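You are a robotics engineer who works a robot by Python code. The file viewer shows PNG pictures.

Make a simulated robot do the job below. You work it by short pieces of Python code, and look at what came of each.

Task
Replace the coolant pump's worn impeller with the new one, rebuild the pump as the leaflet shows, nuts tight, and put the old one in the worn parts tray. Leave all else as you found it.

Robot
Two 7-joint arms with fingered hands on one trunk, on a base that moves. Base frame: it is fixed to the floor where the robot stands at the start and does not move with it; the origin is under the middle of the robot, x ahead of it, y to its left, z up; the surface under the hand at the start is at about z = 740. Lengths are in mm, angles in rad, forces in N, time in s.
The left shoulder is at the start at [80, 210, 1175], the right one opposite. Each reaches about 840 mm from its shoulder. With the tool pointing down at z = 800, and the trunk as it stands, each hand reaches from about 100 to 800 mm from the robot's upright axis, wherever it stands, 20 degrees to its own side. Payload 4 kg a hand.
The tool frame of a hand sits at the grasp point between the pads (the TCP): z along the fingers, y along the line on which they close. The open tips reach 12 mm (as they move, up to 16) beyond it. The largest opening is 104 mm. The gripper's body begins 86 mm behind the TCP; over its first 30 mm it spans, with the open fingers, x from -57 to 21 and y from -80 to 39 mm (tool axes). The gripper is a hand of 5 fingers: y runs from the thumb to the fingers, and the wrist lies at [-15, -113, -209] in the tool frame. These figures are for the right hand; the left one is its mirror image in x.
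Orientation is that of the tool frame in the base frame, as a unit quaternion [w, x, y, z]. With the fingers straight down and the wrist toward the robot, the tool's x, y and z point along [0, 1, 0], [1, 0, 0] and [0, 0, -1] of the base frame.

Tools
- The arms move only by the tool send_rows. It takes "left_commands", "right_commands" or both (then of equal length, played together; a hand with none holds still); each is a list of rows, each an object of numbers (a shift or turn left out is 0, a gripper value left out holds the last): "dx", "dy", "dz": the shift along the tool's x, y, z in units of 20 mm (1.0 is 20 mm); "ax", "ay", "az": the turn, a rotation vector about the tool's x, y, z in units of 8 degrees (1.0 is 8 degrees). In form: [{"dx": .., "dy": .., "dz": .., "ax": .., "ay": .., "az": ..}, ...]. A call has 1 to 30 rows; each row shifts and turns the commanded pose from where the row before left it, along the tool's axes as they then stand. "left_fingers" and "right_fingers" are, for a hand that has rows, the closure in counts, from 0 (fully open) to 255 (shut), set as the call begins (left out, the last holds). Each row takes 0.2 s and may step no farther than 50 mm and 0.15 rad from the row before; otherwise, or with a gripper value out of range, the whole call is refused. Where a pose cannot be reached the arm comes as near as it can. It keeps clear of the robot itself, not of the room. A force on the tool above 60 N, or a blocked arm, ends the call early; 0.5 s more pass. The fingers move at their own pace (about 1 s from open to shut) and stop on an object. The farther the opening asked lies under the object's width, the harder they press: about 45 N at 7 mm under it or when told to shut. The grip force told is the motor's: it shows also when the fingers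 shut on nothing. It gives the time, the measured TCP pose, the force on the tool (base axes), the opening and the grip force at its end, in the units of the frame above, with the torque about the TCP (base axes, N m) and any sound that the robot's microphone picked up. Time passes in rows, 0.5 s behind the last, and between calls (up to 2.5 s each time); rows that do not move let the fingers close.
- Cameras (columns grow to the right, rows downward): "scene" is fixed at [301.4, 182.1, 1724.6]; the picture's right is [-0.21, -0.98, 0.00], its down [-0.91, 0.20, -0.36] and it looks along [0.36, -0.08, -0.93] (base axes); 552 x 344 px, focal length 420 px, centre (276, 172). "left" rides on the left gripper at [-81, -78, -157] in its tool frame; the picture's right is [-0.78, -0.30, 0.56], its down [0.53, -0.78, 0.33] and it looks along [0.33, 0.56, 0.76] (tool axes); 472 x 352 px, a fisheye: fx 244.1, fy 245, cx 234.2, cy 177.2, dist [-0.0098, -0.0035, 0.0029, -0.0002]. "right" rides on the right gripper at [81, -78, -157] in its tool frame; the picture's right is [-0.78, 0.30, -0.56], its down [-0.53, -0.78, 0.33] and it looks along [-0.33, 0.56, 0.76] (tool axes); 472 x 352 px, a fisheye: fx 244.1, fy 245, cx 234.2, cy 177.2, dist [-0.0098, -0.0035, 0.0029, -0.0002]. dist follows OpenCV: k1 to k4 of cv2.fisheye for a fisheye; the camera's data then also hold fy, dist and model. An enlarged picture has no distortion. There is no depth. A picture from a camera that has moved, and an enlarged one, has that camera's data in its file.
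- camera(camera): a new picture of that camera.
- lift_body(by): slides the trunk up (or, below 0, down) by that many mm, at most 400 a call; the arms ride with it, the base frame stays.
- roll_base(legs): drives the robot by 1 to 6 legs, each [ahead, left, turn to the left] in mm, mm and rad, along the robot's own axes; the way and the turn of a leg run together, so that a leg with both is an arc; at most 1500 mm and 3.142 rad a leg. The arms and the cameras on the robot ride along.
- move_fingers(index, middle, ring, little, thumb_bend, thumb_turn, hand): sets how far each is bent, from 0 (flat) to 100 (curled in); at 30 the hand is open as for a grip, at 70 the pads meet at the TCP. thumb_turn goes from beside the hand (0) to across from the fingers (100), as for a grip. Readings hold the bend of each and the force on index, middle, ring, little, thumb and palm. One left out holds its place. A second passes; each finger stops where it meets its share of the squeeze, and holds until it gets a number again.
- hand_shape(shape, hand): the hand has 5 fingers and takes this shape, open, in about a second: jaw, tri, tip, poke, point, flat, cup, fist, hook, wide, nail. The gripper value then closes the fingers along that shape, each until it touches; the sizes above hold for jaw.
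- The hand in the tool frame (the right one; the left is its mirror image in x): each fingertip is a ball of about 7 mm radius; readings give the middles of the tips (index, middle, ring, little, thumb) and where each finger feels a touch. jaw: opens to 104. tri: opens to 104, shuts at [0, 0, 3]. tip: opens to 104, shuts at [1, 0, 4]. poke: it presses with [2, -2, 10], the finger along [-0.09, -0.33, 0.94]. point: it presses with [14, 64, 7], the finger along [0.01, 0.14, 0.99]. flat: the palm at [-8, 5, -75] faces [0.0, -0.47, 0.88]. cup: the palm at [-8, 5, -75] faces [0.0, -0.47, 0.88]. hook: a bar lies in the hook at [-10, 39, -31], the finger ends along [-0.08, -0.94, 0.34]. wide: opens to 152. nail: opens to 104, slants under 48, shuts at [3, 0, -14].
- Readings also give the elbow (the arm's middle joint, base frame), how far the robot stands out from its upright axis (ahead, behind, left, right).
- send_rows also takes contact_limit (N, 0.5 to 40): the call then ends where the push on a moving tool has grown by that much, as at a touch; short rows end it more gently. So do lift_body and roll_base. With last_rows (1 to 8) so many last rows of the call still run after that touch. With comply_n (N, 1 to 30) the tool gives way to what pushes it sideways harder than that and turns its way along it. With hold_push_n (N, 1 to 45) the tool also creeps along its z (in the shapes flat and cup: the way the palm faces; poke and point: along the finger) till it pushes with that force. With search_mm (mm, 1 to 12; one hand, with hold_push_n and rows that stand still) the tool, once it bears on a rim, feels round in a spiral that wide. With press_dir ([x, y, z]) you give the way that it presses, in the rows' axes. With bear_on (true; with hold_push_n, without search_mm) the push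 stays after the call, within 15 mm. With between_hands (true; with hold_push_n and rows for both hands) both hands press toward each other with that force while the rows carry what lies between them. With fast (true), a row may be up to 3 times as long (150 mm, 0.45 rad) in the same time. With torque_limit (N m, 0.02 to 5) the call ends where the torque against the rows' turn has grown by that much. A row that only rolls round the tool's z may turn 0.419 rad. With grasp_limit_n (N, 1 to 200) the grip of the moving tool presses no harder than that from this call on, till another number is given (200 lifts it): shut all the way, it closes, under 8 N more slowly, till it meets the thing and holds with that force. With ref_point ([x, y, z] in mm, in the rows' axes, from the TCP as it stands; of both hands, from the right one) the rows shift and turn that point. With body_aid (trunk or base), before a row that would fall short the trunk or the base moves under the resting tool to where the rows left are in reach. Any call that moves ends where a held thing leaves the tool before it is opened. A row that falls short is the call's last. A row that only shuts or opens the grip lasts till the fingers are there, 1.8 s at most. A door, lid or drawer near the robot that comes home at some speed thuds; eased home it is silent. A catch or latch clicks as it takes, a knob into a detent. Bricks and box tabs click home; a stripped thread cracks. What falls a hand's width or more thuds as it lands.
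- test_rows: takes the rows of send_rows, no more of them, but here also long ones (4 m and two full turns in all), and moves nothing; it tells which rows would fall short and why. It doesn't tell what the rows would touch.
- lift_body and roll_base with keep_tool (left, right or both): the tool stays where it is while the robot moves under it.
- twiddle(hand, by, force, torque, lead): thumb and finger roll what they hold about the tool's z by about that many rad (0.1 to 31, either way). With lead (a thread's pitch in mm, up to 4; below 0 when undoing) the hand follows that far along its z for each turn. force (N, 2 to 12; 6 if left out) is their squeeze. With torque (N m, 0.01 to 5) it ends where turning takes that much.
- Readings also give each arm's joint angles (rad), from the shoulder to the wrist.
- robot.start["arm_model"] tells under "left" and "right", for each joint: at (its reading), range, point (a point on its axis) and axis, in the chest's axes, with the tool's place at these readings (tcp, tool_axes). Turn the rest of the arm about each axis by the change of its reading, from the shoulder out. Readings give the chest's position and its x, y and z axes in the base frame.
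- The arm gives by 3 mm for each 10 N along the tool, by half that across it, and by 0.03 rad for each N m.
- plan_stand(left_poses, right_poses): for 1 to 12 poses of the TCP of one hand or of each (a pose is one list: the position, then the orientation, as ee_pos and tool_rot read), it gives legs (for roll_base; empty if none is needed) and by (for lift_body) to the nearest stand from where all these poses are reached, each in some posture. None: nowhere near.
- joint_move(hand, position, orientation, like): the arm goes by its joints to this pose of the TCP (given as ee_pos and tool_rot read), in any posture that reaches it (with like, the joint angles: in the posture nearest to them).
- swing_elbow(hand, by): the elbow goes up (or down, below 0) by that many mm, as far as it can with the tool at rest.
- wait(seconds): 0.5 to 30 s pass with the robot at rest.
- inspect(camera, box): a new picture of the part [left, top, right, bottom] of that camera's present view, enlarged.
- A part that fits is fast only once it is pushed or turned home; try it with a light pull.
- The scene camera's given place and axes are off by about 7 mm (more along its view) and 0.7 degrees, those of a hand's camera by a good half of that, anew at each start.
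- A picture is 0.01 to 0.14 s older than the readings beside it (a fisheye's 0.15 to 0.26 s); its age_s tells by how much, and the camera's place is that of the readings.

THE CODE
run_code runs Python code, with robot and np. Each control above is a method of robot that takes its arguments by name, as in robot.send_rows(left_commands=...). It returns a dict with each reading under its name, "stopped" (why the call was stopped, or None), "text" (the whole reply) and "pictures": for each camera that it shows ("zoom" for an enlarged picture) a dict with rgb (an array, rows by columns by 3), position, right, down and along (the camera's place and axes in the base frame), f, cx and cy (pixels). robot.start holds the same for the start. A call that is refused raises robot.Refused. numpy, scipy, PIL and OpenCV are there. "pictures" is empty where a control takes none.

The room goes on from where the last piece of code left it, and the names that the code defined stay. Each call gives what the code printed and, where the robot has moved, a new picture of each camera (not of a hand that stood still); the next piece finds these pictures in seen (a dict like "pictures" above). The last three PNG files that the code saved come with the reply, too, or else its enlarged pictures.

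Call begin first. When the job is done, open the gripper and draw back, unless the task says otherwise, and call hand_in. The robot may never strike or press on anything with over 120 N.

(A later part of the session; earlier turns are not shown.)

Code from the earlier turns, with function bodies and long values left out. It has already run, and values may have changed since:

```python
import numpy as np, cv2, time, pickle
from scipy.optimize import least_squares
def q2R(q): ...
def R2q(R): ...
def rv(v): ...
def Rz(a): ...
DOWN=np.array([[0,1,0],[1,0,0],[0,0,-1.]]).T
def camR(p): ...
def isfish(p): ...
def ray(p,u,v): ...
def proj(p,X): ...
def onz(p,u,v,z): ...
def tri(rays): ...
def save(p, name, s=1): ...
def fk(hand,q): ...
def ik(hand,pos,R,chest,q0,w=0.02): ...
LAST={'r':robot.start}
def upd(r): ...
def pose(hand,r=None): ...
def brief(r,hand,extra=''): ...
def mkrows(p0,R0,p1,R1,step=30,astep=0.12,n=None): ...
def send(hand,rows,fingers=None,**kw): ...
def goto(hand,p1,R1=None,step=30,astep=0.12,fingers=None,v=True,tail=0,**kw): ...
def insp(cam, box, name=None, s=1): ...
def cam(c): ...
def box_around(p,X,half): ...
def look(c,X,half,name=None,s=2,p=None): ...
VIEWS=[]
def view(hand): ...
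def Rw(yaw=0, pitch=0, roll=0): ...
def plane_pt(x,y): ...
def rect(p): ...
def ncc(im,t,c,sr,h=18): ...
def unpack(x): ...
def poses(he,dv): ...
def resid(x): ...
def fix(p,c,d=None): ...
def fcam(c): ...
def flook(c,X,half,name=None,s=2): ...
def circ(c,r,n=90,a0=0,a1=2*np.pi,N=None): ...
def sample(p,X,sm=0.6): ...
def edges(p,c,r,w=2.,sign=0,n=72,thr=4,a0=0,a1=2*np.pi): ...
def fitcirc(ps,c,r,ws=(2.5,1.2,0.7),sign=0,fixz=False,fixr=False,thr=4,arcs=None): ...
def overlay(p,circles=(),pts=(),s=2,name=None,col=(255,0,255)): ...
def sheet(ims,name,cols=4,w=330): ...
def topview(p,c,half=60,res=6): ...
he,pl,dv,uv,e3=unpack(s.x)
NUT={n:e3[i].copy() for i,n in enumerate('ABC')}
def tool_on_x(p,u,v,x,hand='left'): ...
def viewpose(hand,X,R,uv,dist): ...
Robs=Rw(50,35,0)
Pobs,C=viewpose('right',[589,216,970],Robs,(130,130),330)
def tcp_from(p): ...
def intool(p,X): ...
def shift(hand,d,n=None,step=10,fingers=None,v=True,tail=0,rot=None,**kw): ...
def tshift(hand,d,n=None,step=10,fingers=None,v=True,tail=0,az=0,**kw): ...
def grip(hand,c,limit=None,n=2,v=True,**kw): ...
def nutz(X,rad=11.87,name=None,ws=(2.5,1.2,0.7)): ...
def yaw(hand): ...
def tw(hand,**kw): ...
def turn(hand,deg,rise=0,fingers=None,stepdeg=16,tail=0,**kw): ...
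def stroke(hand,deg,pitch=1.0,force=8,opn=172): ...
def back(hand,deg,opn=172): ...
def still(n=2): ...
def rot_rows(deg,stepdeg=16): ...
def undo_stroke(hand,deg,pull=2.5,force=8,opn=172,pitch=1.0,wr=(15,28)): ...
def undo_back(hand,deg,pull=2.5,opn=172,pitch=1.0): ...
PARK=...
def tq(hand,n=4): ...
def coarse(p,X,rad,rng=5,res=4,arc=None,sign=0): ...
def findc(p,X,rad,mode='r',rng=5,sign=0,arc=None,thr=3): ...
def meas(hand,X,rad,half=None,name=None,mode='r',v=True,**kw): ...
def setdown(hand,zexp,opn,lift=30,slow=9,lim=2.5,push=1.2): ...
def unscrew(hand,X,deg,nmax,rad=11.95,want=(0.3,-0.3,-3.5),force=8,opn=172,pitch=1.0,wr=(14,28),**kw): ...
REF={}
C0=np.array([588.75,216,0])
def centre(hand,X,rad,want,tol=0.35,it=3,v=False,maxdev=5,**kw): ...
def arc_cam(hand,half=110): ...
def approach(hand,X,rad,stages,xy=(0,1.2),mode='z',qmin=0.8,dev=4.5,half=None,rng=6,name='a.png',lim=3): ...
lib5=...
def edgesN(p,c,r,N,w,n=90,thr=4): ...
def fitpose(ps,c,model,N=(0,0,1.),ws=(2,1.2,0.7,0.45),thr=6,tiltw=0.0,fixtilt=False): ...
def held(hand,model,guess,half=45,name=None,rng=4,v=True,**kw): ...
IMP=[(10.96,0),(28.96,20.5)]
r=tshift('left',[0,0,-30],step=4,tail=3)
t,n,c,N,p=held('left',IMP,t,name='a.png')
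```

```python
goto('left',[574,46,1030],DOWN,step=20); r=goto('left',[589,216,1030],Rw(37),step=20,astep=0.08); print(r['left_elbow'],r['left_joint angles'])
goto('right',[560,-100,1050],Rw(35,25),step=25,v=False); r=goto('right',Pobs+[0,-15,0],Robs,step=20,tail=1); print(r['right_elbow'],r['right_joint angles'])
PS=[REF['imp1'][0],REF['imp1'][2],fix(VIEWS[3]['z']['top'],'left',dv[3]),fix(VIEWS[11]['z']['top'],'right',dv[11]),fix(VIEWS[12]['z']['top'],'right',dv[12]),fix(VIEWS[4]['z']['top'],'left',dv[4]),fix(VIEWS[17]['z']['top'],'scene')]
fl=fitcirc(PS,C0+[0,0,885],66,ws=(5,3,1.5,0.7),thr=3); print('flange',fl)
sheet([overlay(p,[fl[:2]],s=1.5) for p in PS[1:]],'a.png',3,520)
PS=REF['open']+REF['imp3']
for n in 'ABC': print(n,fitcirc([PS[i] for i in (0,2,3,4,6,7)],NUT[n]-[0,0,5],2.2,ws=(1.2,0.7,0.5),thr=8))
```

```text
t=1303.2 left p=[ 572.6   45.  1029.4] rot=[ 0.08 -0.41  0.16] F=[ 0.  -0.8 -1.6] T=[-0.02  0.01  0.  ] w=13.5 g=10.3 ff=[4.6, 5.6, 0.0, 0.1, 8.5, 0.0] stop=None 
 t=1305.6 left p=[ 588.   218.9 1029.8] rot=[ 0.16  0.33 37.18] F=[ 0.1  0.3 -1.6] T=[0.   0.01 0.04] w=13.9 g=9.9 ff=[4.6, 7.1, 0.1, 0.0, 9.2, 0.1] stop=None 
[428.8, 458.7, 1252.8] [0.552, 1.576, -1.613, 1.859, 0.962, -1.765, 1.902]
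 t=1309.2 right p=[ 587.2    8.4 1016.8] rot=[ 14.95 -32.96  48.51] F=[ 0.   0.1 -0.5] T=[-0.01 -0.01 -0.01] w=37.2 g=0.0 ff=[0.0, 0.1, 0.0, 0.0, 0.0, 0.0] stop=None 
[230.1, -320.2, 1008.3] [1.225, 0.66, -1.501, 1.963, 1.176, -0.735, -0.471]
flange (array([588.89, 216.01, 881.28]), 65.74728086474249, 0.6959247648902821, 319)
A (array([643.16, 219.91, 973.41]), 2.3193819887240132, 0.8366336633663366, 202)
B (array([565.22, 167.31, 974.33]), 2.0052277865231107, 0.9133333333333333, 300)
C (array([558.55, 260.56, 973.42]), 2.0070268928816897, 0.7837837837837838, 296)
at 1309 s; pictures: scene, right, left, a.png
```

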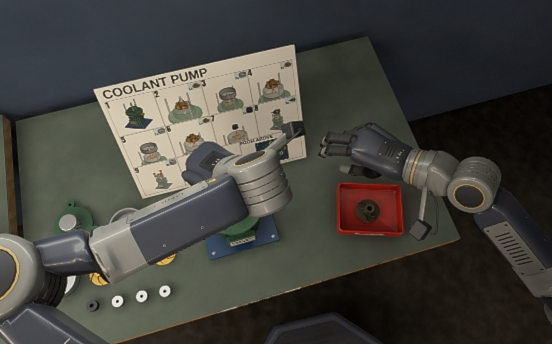

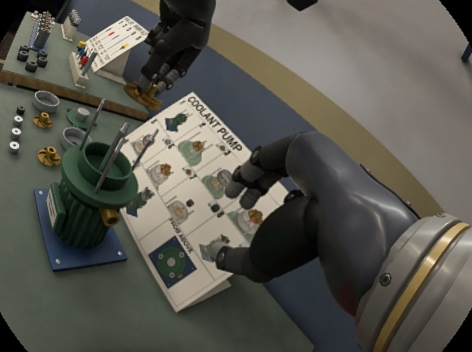

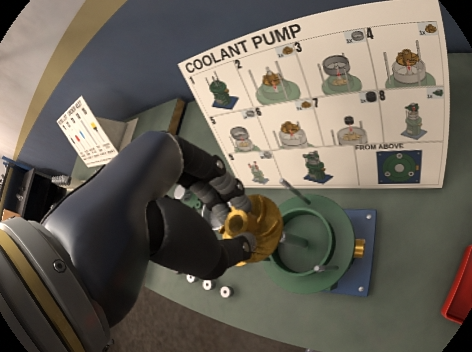

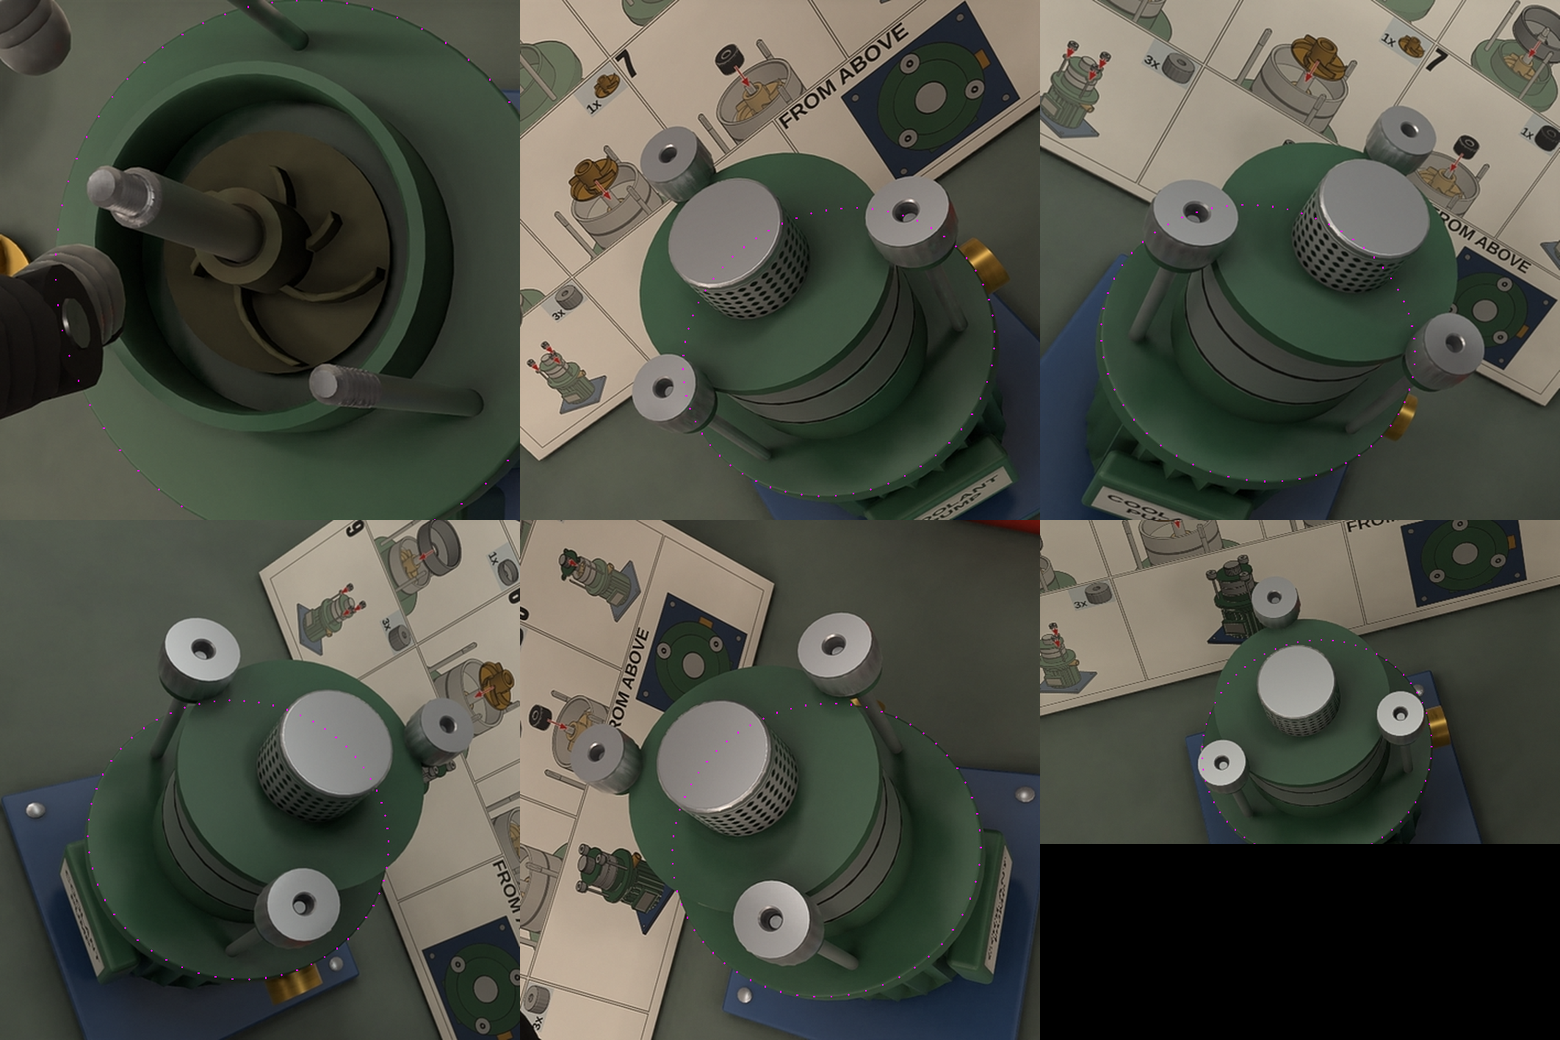

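```python
lib6=r'''
AX=np.array([588.85,215.95,0.])
STUD={n:np.r_[NUT[n][:2]+[0.1,0],974.0] for n in 'ABC'}
def locate(p,circles,first=0,rng=4.5,ws=(1.2,0.8,0.5,0.4),thr=4):
    c0,r0=circles[first]; d=coarse(p,c0,r0,rng)-c0
    for k,w in enumerate(ws):
        Oo=[];D=[];CC=[];rr=[];ii=[]
        for i,(c,r) in enumerate(circles):
            ww=w*(1.6 if (k<2 and r<5) else 1); ww=min(ww,r*0.8)
            E=edges(p,c+d,r,ww,0,n=30 if r<5 else 120,thr=thr if r>5 else 8); D.append(E-p['position']); CC+=[c]*len(E); rr+=[r]*len(E); ii+=[i]*len(E)
        D=np.vstack(D); CC=np.array(CC); rr=np.array(rr); ii=np.array(ii); o=p['position']
        def f(x):
            C=CC+x; X=o+D*((C[:,2]-o[2])/D[:,2])[:,None]; return np.r_[np.linalg.norm(X-C,axis=1)-rr,0.05*x]
        s=least_squares(f,d,loss='cauchy',f_scale=w/4); d=s.x
    res=s.fun[:-3]; q=dict(p); q['position']=p['position']-d
    return q,d,[(int(np.sum((ii==i)&(np.abs(res)<0.2))),int(np.sum(ii==i))) for i in range(len(circles))]
FLANGE=(AX+[0,0,881.3],65.75)
def rim(z): return [(AX+[0,0,z],42.0),(AX+[0,0,z],38.62)]
def studs(ns): return [(STUD[n],2.05) for n in ns]
def where(model,guess,L,half=100,ctr=None,hhalf=45,name='a.png',v=True,first=0,**kw):
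    """held part's top centre and axis in the pump's frame"""
    p=flook('left',AX+[0,0,930] if ctr is None else ctr,half); q,d,ql=locate(p,L,first)
    t,n,c,N,ph=held('left',model,guess,half=hhalf,v=False,**kw)
    P,R=tcp_from(q); c=P+R@t; N=-R@n
    if name:
        a=overlay(q,L,s=1.6); Ph,Rh=tcp_from(ph); b=overlay(ph,[(Ph+Rh@(t+h*n),r,-Rh@n) for r,h in model],s=1.6); sheet([a,b],name,2,750)
    if v: print('where: top',c-AX,'tilt',np.degrees(N[:2]),'in tool',t,'| d',d,ql)
    return c,N,t,P,R
def correct(c,N,R,t,h,target,level=True,step=3,**kw):
    """move so that the point h below the part's top comes to target, and the part is level"""
    w=np.cross(N,[0,0,1.]) if level else np.zeros(3); W=rv(w); b=c-h*N; P=c-R@t
    P1=np.array(target)-W@(b-P); rows=mkrows(P,R,P1,W@R,step,0.02)+still(2)
    return send('left',rows,**kw)
'''
open('lib6.py','w').write(lib6); exec(lib6)
L0=[FLANGE]+rim(905.2)+studs('AB')
c,N,t,P,R=where(IMP,t,L0)
r=correct(c,N,R,t,26,AX+[0,0,978]); brief(r,'left')
c,N,t,P,R=where(IMP,t,L0); print('bottom',c-26*N-AX)
flook('right',AX+[0,0,975],50,'b.png');
```

```text
where: top [  -1.38    1.51 1036.31] tilt [0.39 2.22] in tool [-0.81 -1.97 -6.56] | d [-0.92 -0.3   0.07] [(44, 57), (83, 95), (95, 99), (17, 22), (29, 30)]
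 t=1312.5 left p=[589.2 216.  998.3] rot=[ 1.9  -0.91 37.17] F=[-0.4  0.1 -2. ] T=[-0.03  0.01  0.01] w=14.0 g=10.3 ff=[5.5, 7.8, 0.0, 0.1, 9.3, 0.1] stop=None 
where: top [   0.45    0.75 1002.49] tilt [0.48 0.28] in tool [ 0.28 -0.65 -4.36] | d [-0.85 -0.5  -0.2 ] [(37, 61), (79, 93), (77, 84), (14, 22), (13, 21)]
bottom [  0.24   0.63 976.49]
at 1313 s; pictures: scene, left, a.png, b.png
```

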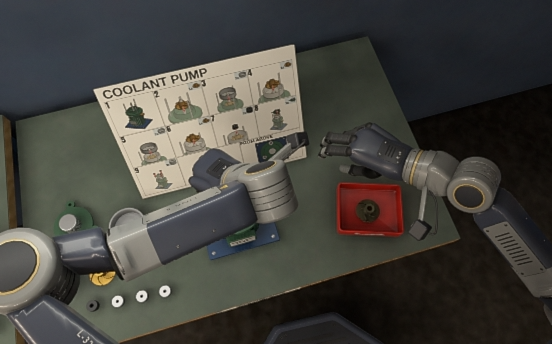

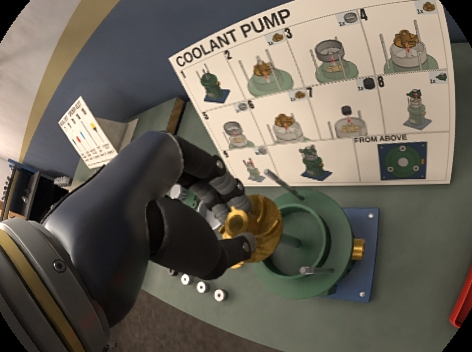

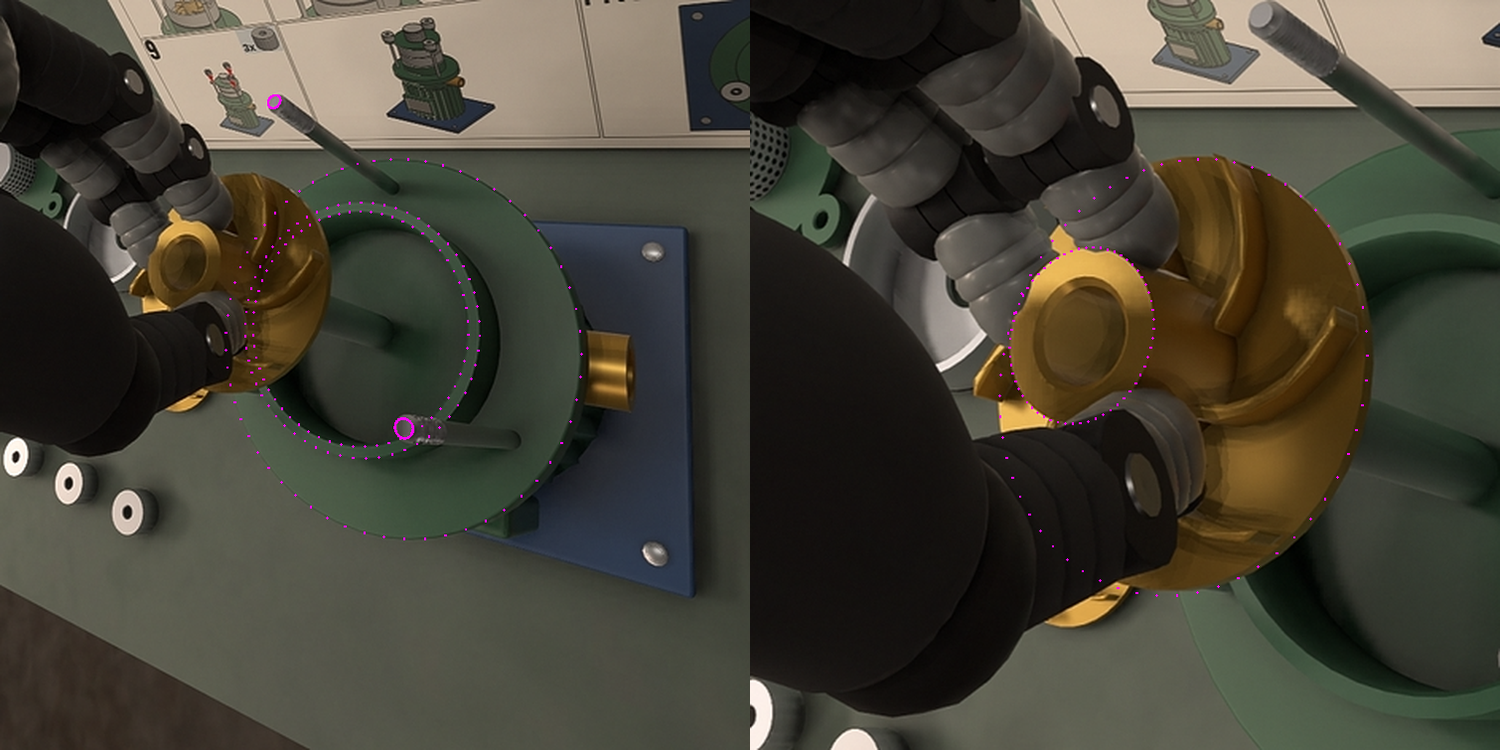

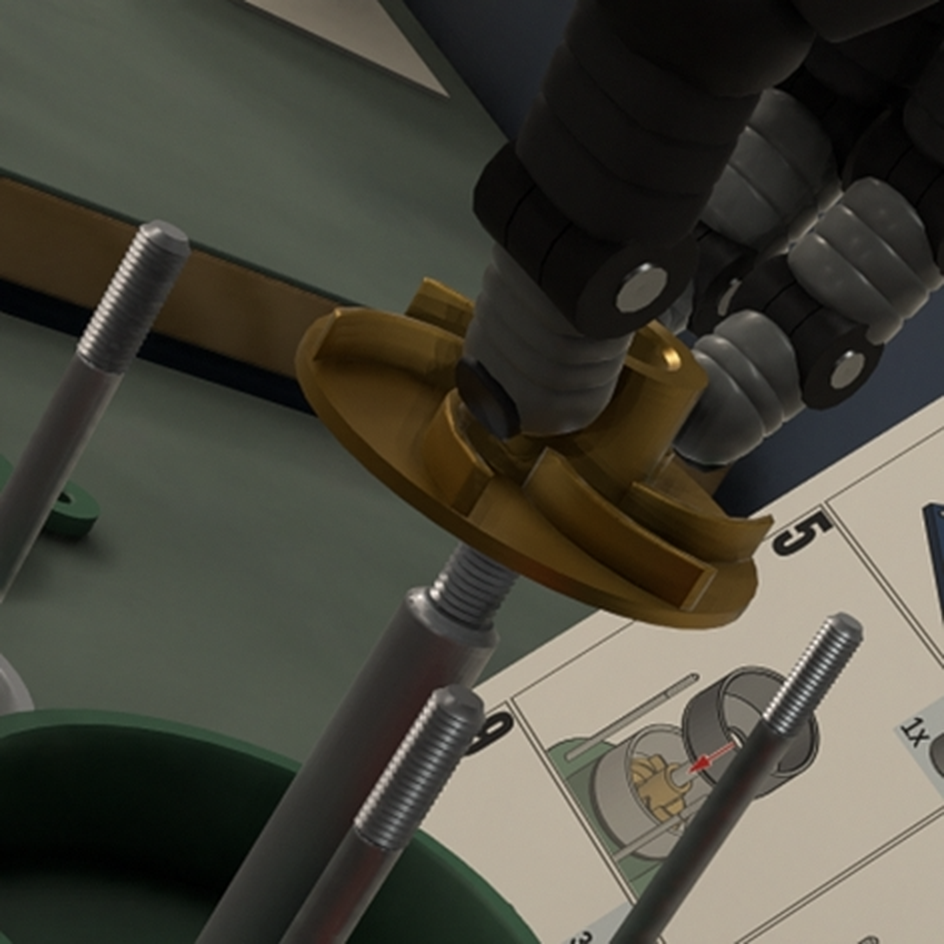

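```python
def down(d,step=2,lim=3,dx=(0,0),tail=3):
    r=shift('left',[dx[0],dx[1],-d],step=step,contact_limit=lim,tail=tail,v=False)
    print('down',d,pose('left')[0],'F',r.get('left_mean force',r['left_wrist_force']),'w',r['left_width'],r['stopped']); return r
r=down(12,dx=(-0.5,-0.7))
if not r['stopped']: r=down(14,step=1.2)
if not r['stopped']: r=down(20,step=2)
c,N,t,P,R=where(IMP,t,L0)
flook('right',AX+[0,0,950],60,'b.png');
```

```text
down 12 [590.2 214.  987. ] F [0.1, -0.18, -0.91] w 14.0 None
down 14 [588.5 215.3 972.6] F [0.03, 0.35, -1.08] w 14.0 None
down 20 [589.9 215.9 951.3] F [-0.27, 0.15, -1.09] w 14.0 None
where: top [  0.22  -0.14 955.12] tilt [-0.3  -0.43] in tool [ 0.99  0.02 -3.04] | d [-0.69  0.01  0.48] [(45, 67), (70, 83), (71, 77), (8, 13), (21, 25)]
at 1321 s; pictures: scene, left, a.png, b.png
```

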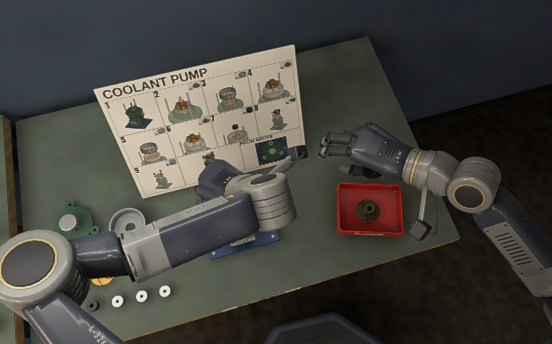

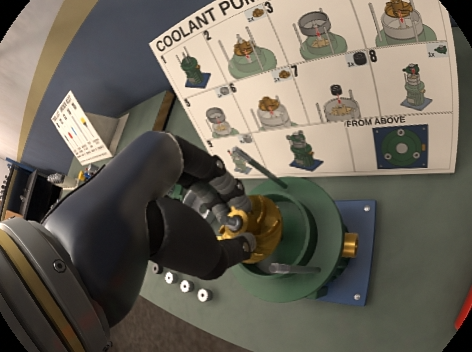

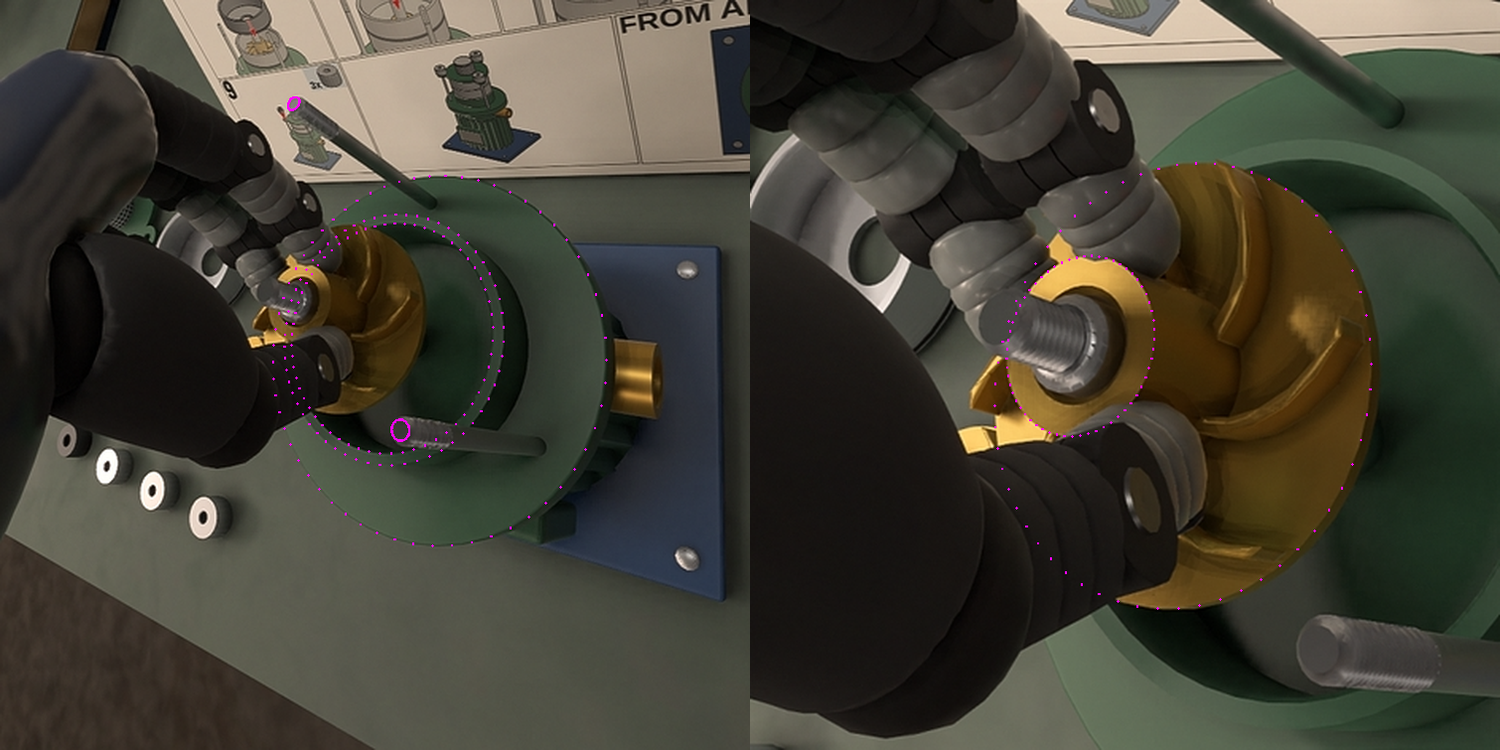

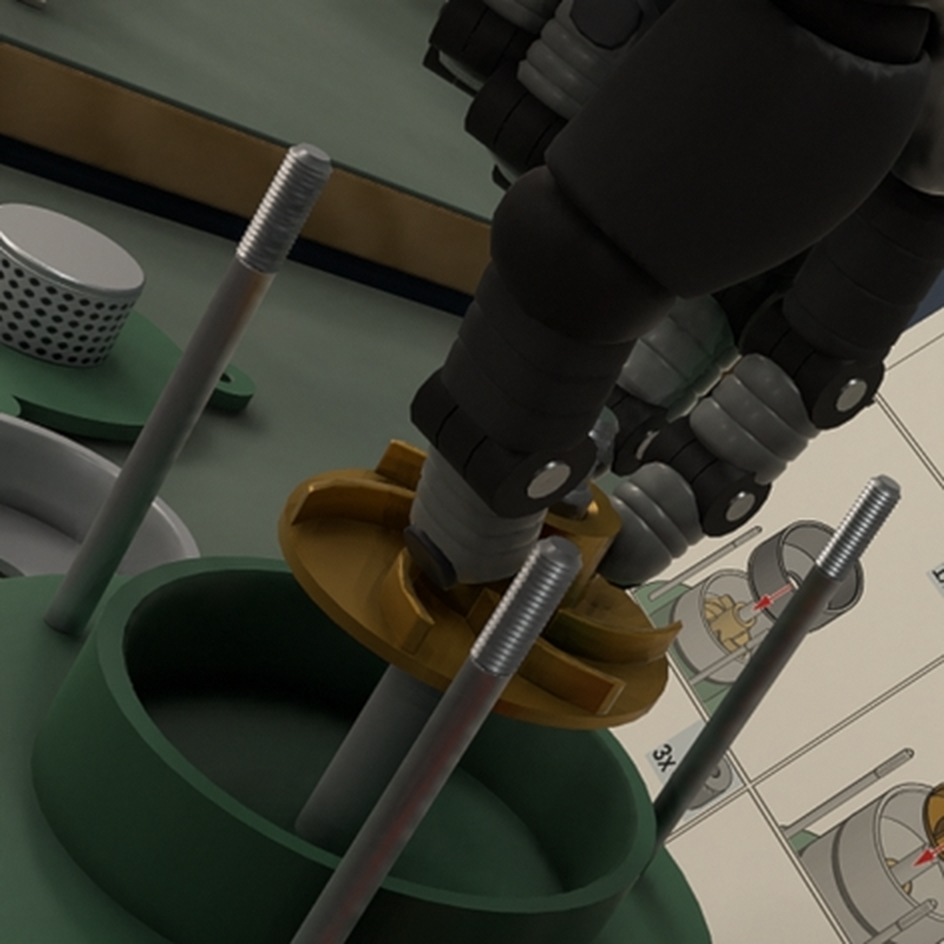

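```python
r=down(38,step=3)
if not r['stopped']: r=down(14,step=1.2)
def press(fmin=1.0,n=4,d=1.0):
    for i in range(n):
        r=shift('left',[0,0,-d],tail=3,v=False); f=r['left_mean force']; print('  press',f,pose('left')[0])
        if f[2]>fmin: break
    return r
press()
c,N,t,P,R=where(IMP,t,L0); print(LAST['r'].get('left_touch'),LAST['r']['left_finger forces'])
```

```text
down 38 [589.6 213.6 915.6] F [-0.34, 1.71, -0.88] w 14.6 None
down 14 [588.4 215.5 904.3] F [0.9, 0.9, 0.3] w 14.7 stopped in row 11 (left hand): the force on the tool changed by as much as was asked; the commanded pose now lies on the row's line, as far along as the tool got
  press [-0.05, 0.39, 1.16] [588.4 215.5 904.2]
where: top [  0.09  -0.71 907.92] tilt [ 0.23 -0.06] in tool [ 0.51 -0.24 -3.71] | d [-0.46  0.27  0.33] [(42, 58), (50, 59), (42, 50), (10, 13), (10, 14)]
[[-4.8, 9.3, 4.7], [5.7, 8.2, 3.7], None, None, [-1.3, -11.3, 2.9]] [6.5, 7.4, 0.0, 0.0, 10.5, 0.0]
at 1328 s; pictures: scene, left, a.png
```

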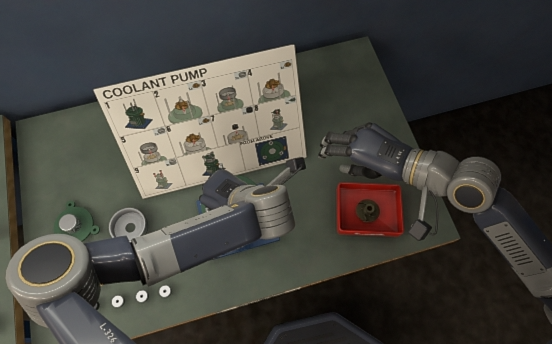

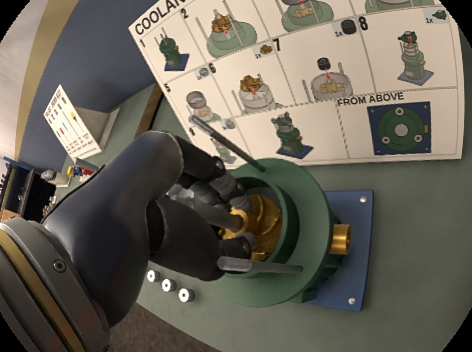

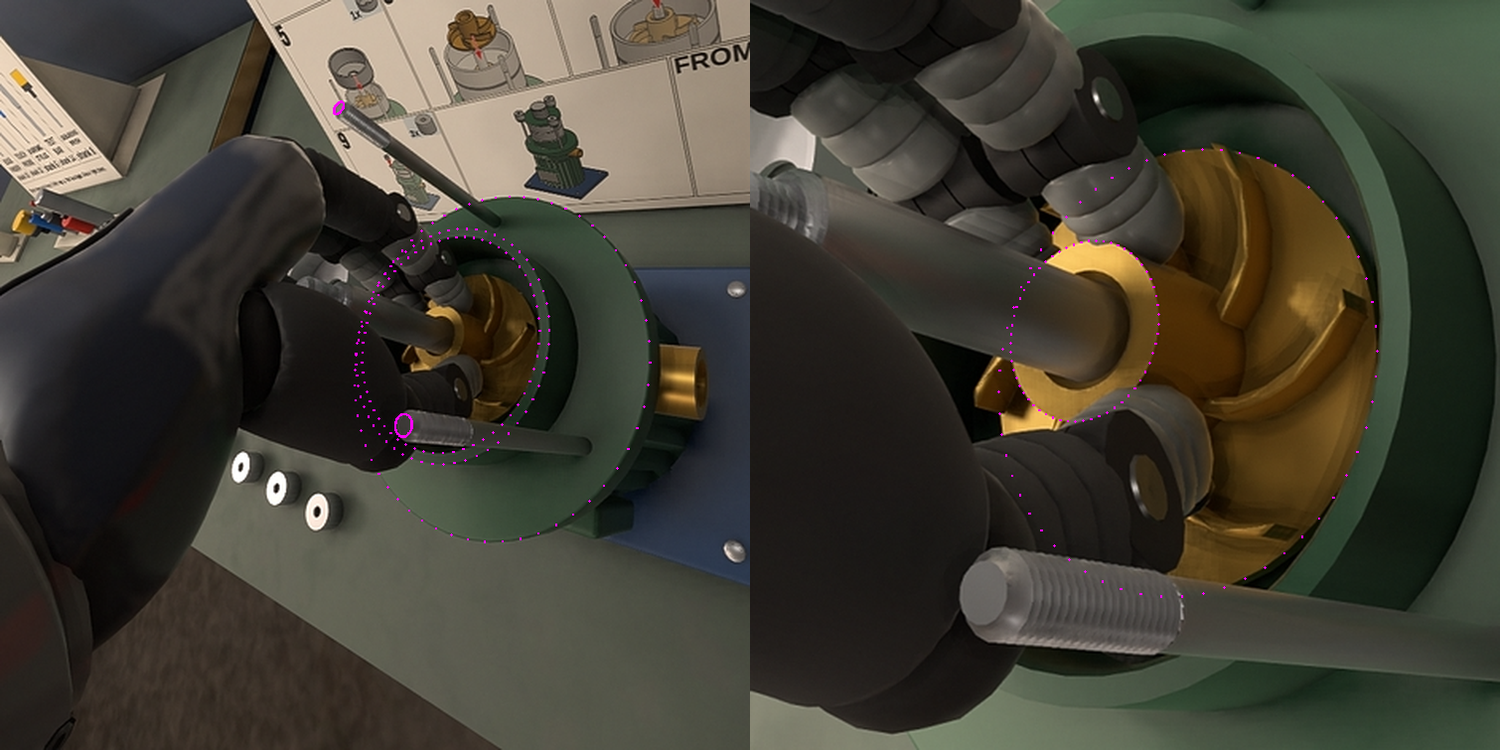

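```python
grip('left',183,v=False); r=shift('left',[0,0,30],step=3,contact_limit=4); assert not r['stopped']
r=shift('left',[0,0,90],step=6,contact_limit=4); assert not r['stopped']
r=goto('left',[535,635,1020],DOWN,step=25,fingers=5)
p=flook('scene',[589,216,910],55); sheet([REF['imp1'][0]['rgb'],p['rgb']],'b.png',2,750)
r=goto('left',[535,635,830],DOWN,step=25,tail=1)
c,t=approach('left',PARK['R1'],42,(25,8,-7),xy=(-0.5,0.2),mode='r',rng=4)
```

```text
t=1330.5 left p=[589.3 214.4 908.1] rot=[ 1.81 -0.99 37.28] F=[ 0.6 -0.8  0.1] T=[0.02 0.01 0.  ] w=29.3 g=0.1 ff=[0.0, 0.0, 0.0, 0.2, 0.0, 0.0] stop=stopped in row 3 (left hand): the held thing left the tool; the commanded pose is now the measured one 
Traceback (most recent call last):
  File "code83", line 2, in <module>
    grip('left',183,v=False); r=shift('left',[0,0,30],step=3,contact_limit=4); assert not r['stopped']
                                                                                      ^^^^^^^^^^^^^^^^
AssertionError
at 1330 s; pictures: scene, left
```

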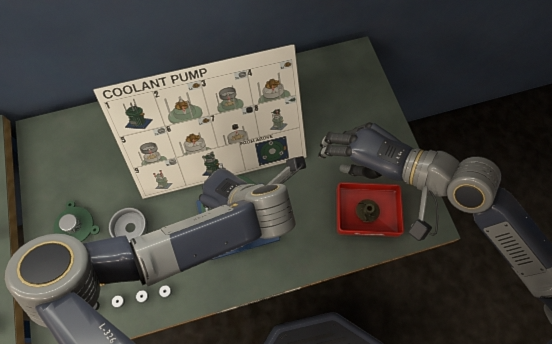

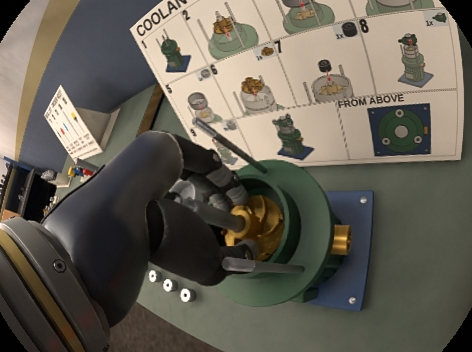

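```python
r=shift('left',[0,0,28],step=3,contact_limit=4); assert not r['stopped']
r=shift('left',[0,0,88],step=6,contact_limit=4); assert not r['stopped']
r=goto('left',[535,635,1020],DOWN,step=25,fingers=5)
p=flook('scene',[589,216,910],55); sheet([REF['imp1'][0]['rgb'],p['rgb']],'b.png',2,750)
r=goto('left',[535,635,830],DOWN,step=25,tail=1)
c,t=approach('left',PARK['R1'],42,(25,8,-7),xy=(-0.5,0.2),mode='r',rng=4)
```

```text
t=1332.8 left p=[588.7 215.3 934.8] rot=[ 1.81 -0.99 37.28] F=[0.4 0.1 0. ] T=[-0.01 -0.01 -0.01] w=29.3 g=0.0 ff=[0.0, 0.0, 0.0, 0.1, 0.0, 0.0] stop=None 
 t=1336.8 left p=[ 589.8  213.4 1024.5] rot=[ 1.81 -0.99 37.28] F=[0.2 0.4 0.6] T=[-0.02  0.04  0.  ] w=29.3 g=0.1 ff=[0.0, 0.1, 0.1, 0.1, 0.1, 0.0] stop=None 
 t=1341.4 left p=[ 533.9  638.1 1020.3] rot=[0. 0. 0.] F=[0.9 0.  0.4] T=[0.02 0.01 0.  ] w=102.7 g=0.0 ff=[0.0, 0.0, 0.0, 0.1, 0.0, 0.0] stop=None 
 t=1343.8 left p=[537.2 633.1 830.2] rot=[-0.08  0.08  0.  ] F=[ 0.3 -0.9 -0.2] T=[ 0.02 -0.01  0.01] w=102.7 g=0.0 ff=[0.0, 0.0, 0.0, 0.1, 0.1, 0.1] stop=None 
meas left: c=[537.09 633.09 770.91] r=42.00 q=1.00 n=70 tool=[ 0.57 -0.61 59.24]
meas left: c=[537.54 634.18 769.33] r=42.00 q=0.98 n=63 tool=[-1.27  0.55 25.31]
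meas left: c=[535.65 633.69 769.36] r=42.00 q=0.93 n=59 tool=[ 0.47 -0.14  8.13]
meas left: c=[535.55 633.08 769.14] r=42.00 q=0.92 n=53 tool=[-1.05  0.33 -6.43]
at 1349 s; pictures: scene, left, b.png, a.png
```

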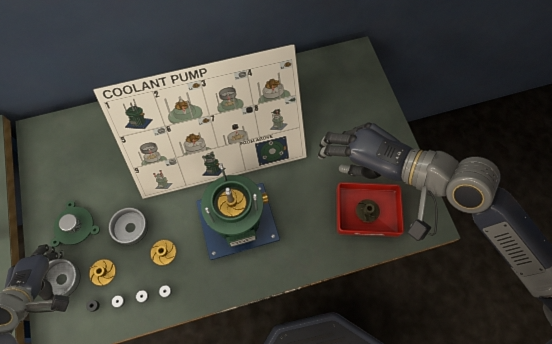

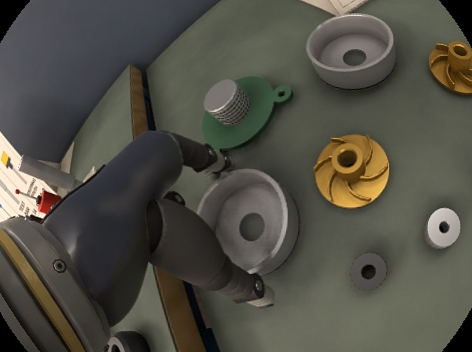

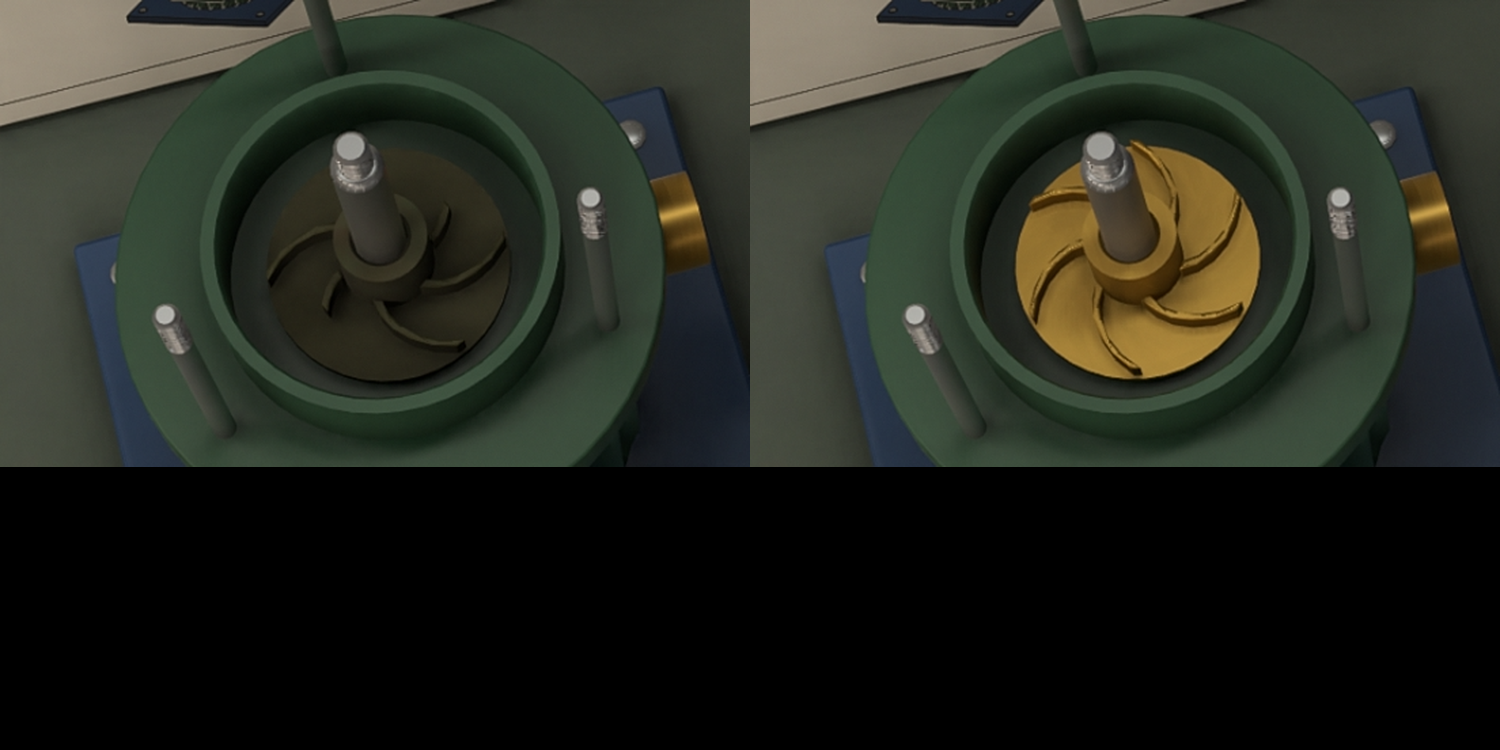

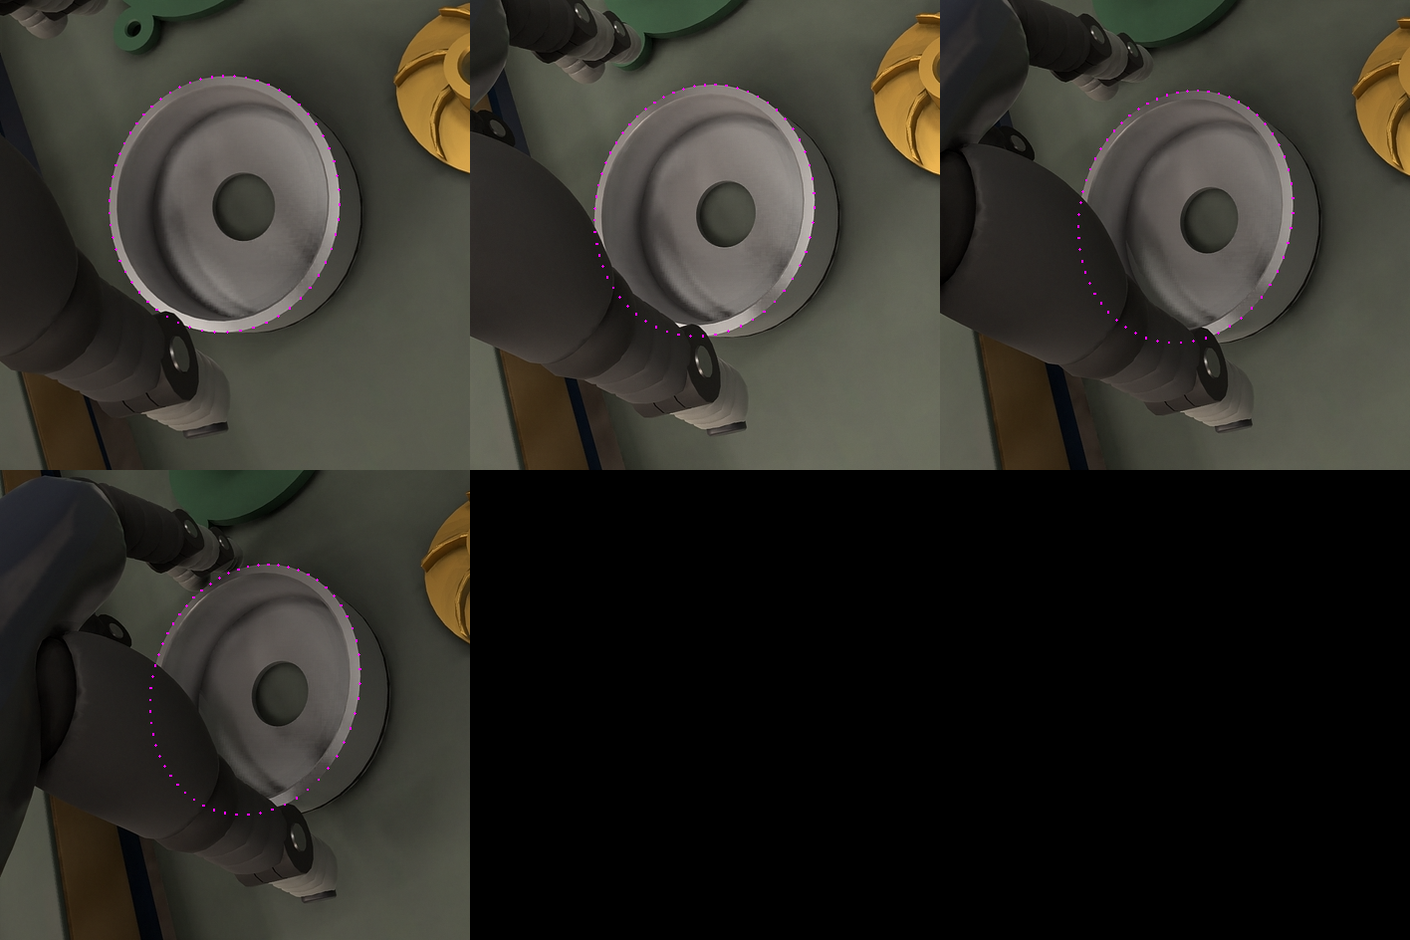

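```python
t,n,c,N,p=held('left',[(42,0),(38.62,0)],t,half=62,fixtilt=True)
best=None
for h in np.arange(21,27,0.5):
    cc,r1,q,m=fitcirc([p],c-[0,0,h],12,ws=(1.5,0.8,0.5),fixz=True); print(h,cc-c,round(r1,2),round(q,2))
```

```text
held: tool [-1.15  0.33 -6.52] tilt world (deg, x,y) [0. 0.] axis in tool [ 0.05 -0.07] [(61, 79), (55, 77)]
21.0 [ -1.58  -1.53 -21.  ] 11.92 0.99
21.5 [ -1.36  -1.31 -21.5 ] 11.95 0.99
22.0 [ -1.14  -1.08 -22.  ] 11.99 0.99
22.5 [ -0.92  -0.86 -22.5 ] 12.02 0.99
23.0 [ -0.7   -0.64 -23.  ] 12.06 0.99
23.5 [ -0.48  -0.42 -23.5 ] 12.1 0.99
24.0 [ -0.26  -0.2  -24.  ] 12.13 0.99
24.5 [ -0.04   0.03 -24.5 ] 12.17 0.99
25.0 [  0.18   0.25 -25.  ] 12.2 0.99
25.5 [  0.39   0.47 -25.5 ] 12.24 0.99
26.0 [  0.61   0.69 -26.  ] 12.27 0.99
26.5 [  0.83   0.91 -26.5 ] 12.3 0.99
at 1349 s; pictures: 1619_zoom.png
```

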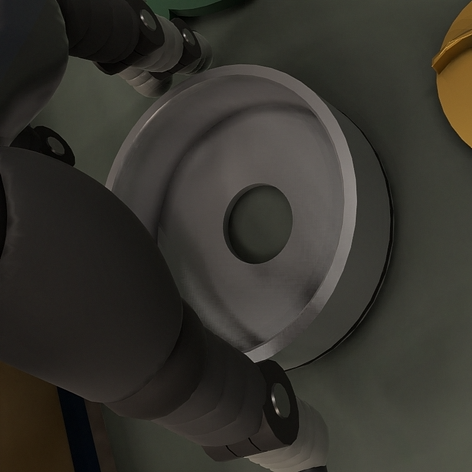

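```python
RING=[(42,0),(38.62,0),(12.17,24.5)]
tshift('left',[-0.6,0,0.6],v=False)
r=grip('left',255,limit=14,n=4); print(r.get('left_touch'))
r=tshift('left',[0,0,-30],step=4,tail=3); print(r['left_mean force'])
t,n,c,N,p=held('left',RING,t,half=62)
goto('left',[535,635,1025],DOWN,step=20,v=False); r=goto('left',[589,216,1020],Rw(37),step=20,astep=0.08,tail=1); print(r['left_elbow'],r['left_joint angles'])
c,N,t,P,R=where(RING,t,L0,hhalf=62)
```

```text
grip t=1350.8 left p=[535.  635.7 761. ] rot=[-0.08  0.08  0.  ] F=[-0.7 -0.2 -0.7] T=[-0.01  0.03 -0.01] w=83.4 g=14.3 ff=[2.3, 7.5, 0.1, 0.0, 11.1, 0.0] stop=None 
   tips [[-8.2, 48.0, 5.0], [9.3, 44.8, 4.0], [24.6, -6.8, -59.9], [35.5, -7.7, -64.8], [-0.6, -46.3, 3.8]]
[[-9.1, 42.3, -7.8], [6.2, 40.9, 3.6], None, None, [-0.1, -39.7, 4.1]]
 t=1353.2 left p=[536.7 633.1 791.7] rot=[-0.08  0.08  0.  ] F=[ 0.   0.4 -2.3] T=[ 0.04 -0.02 -0.01] w=83.3 g=14.2 ff=[2.6, 8.6, 0.0, 0.0, 11.6, 0.0] stop=None 
[-0.16, 0.1, -3.47]
held: tool [-2.33  0.7  -8.54] tilt world (deg, x,y) [ 0.43 -2.67] axis in tool [ 2.57 -0.44] [(70, 77), (55, 75), (55, 58)]
 t=1361.2 left p=[ 587.6  217.6 1021.3] rot=[ 0.41  0.08 36.87] F=[-0.8 -0.5 -3.2] T=[-0.03  0.04  0.01] w=84.8 g=14.3 ff=[3.6, 8.5, 0.0, 0.1, 11.9, 0.0] stop=None 
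[427.3, 456.0, 1254.7] [0.545, 1.604, -1.651, 1.864, 0.977, -1.733, 1.93]
where: top [  -1.58    1.01 1021.92] tilt [-1.44 -4.43] in tool [ 0.25 -0.33 -1.73] | d [-0.2   1.32  0.44] [(31, 58), (64, 71), (40, 52), (10, 14), (19, 22)]
at 1361 s; pictures: scene, left, a.png
```

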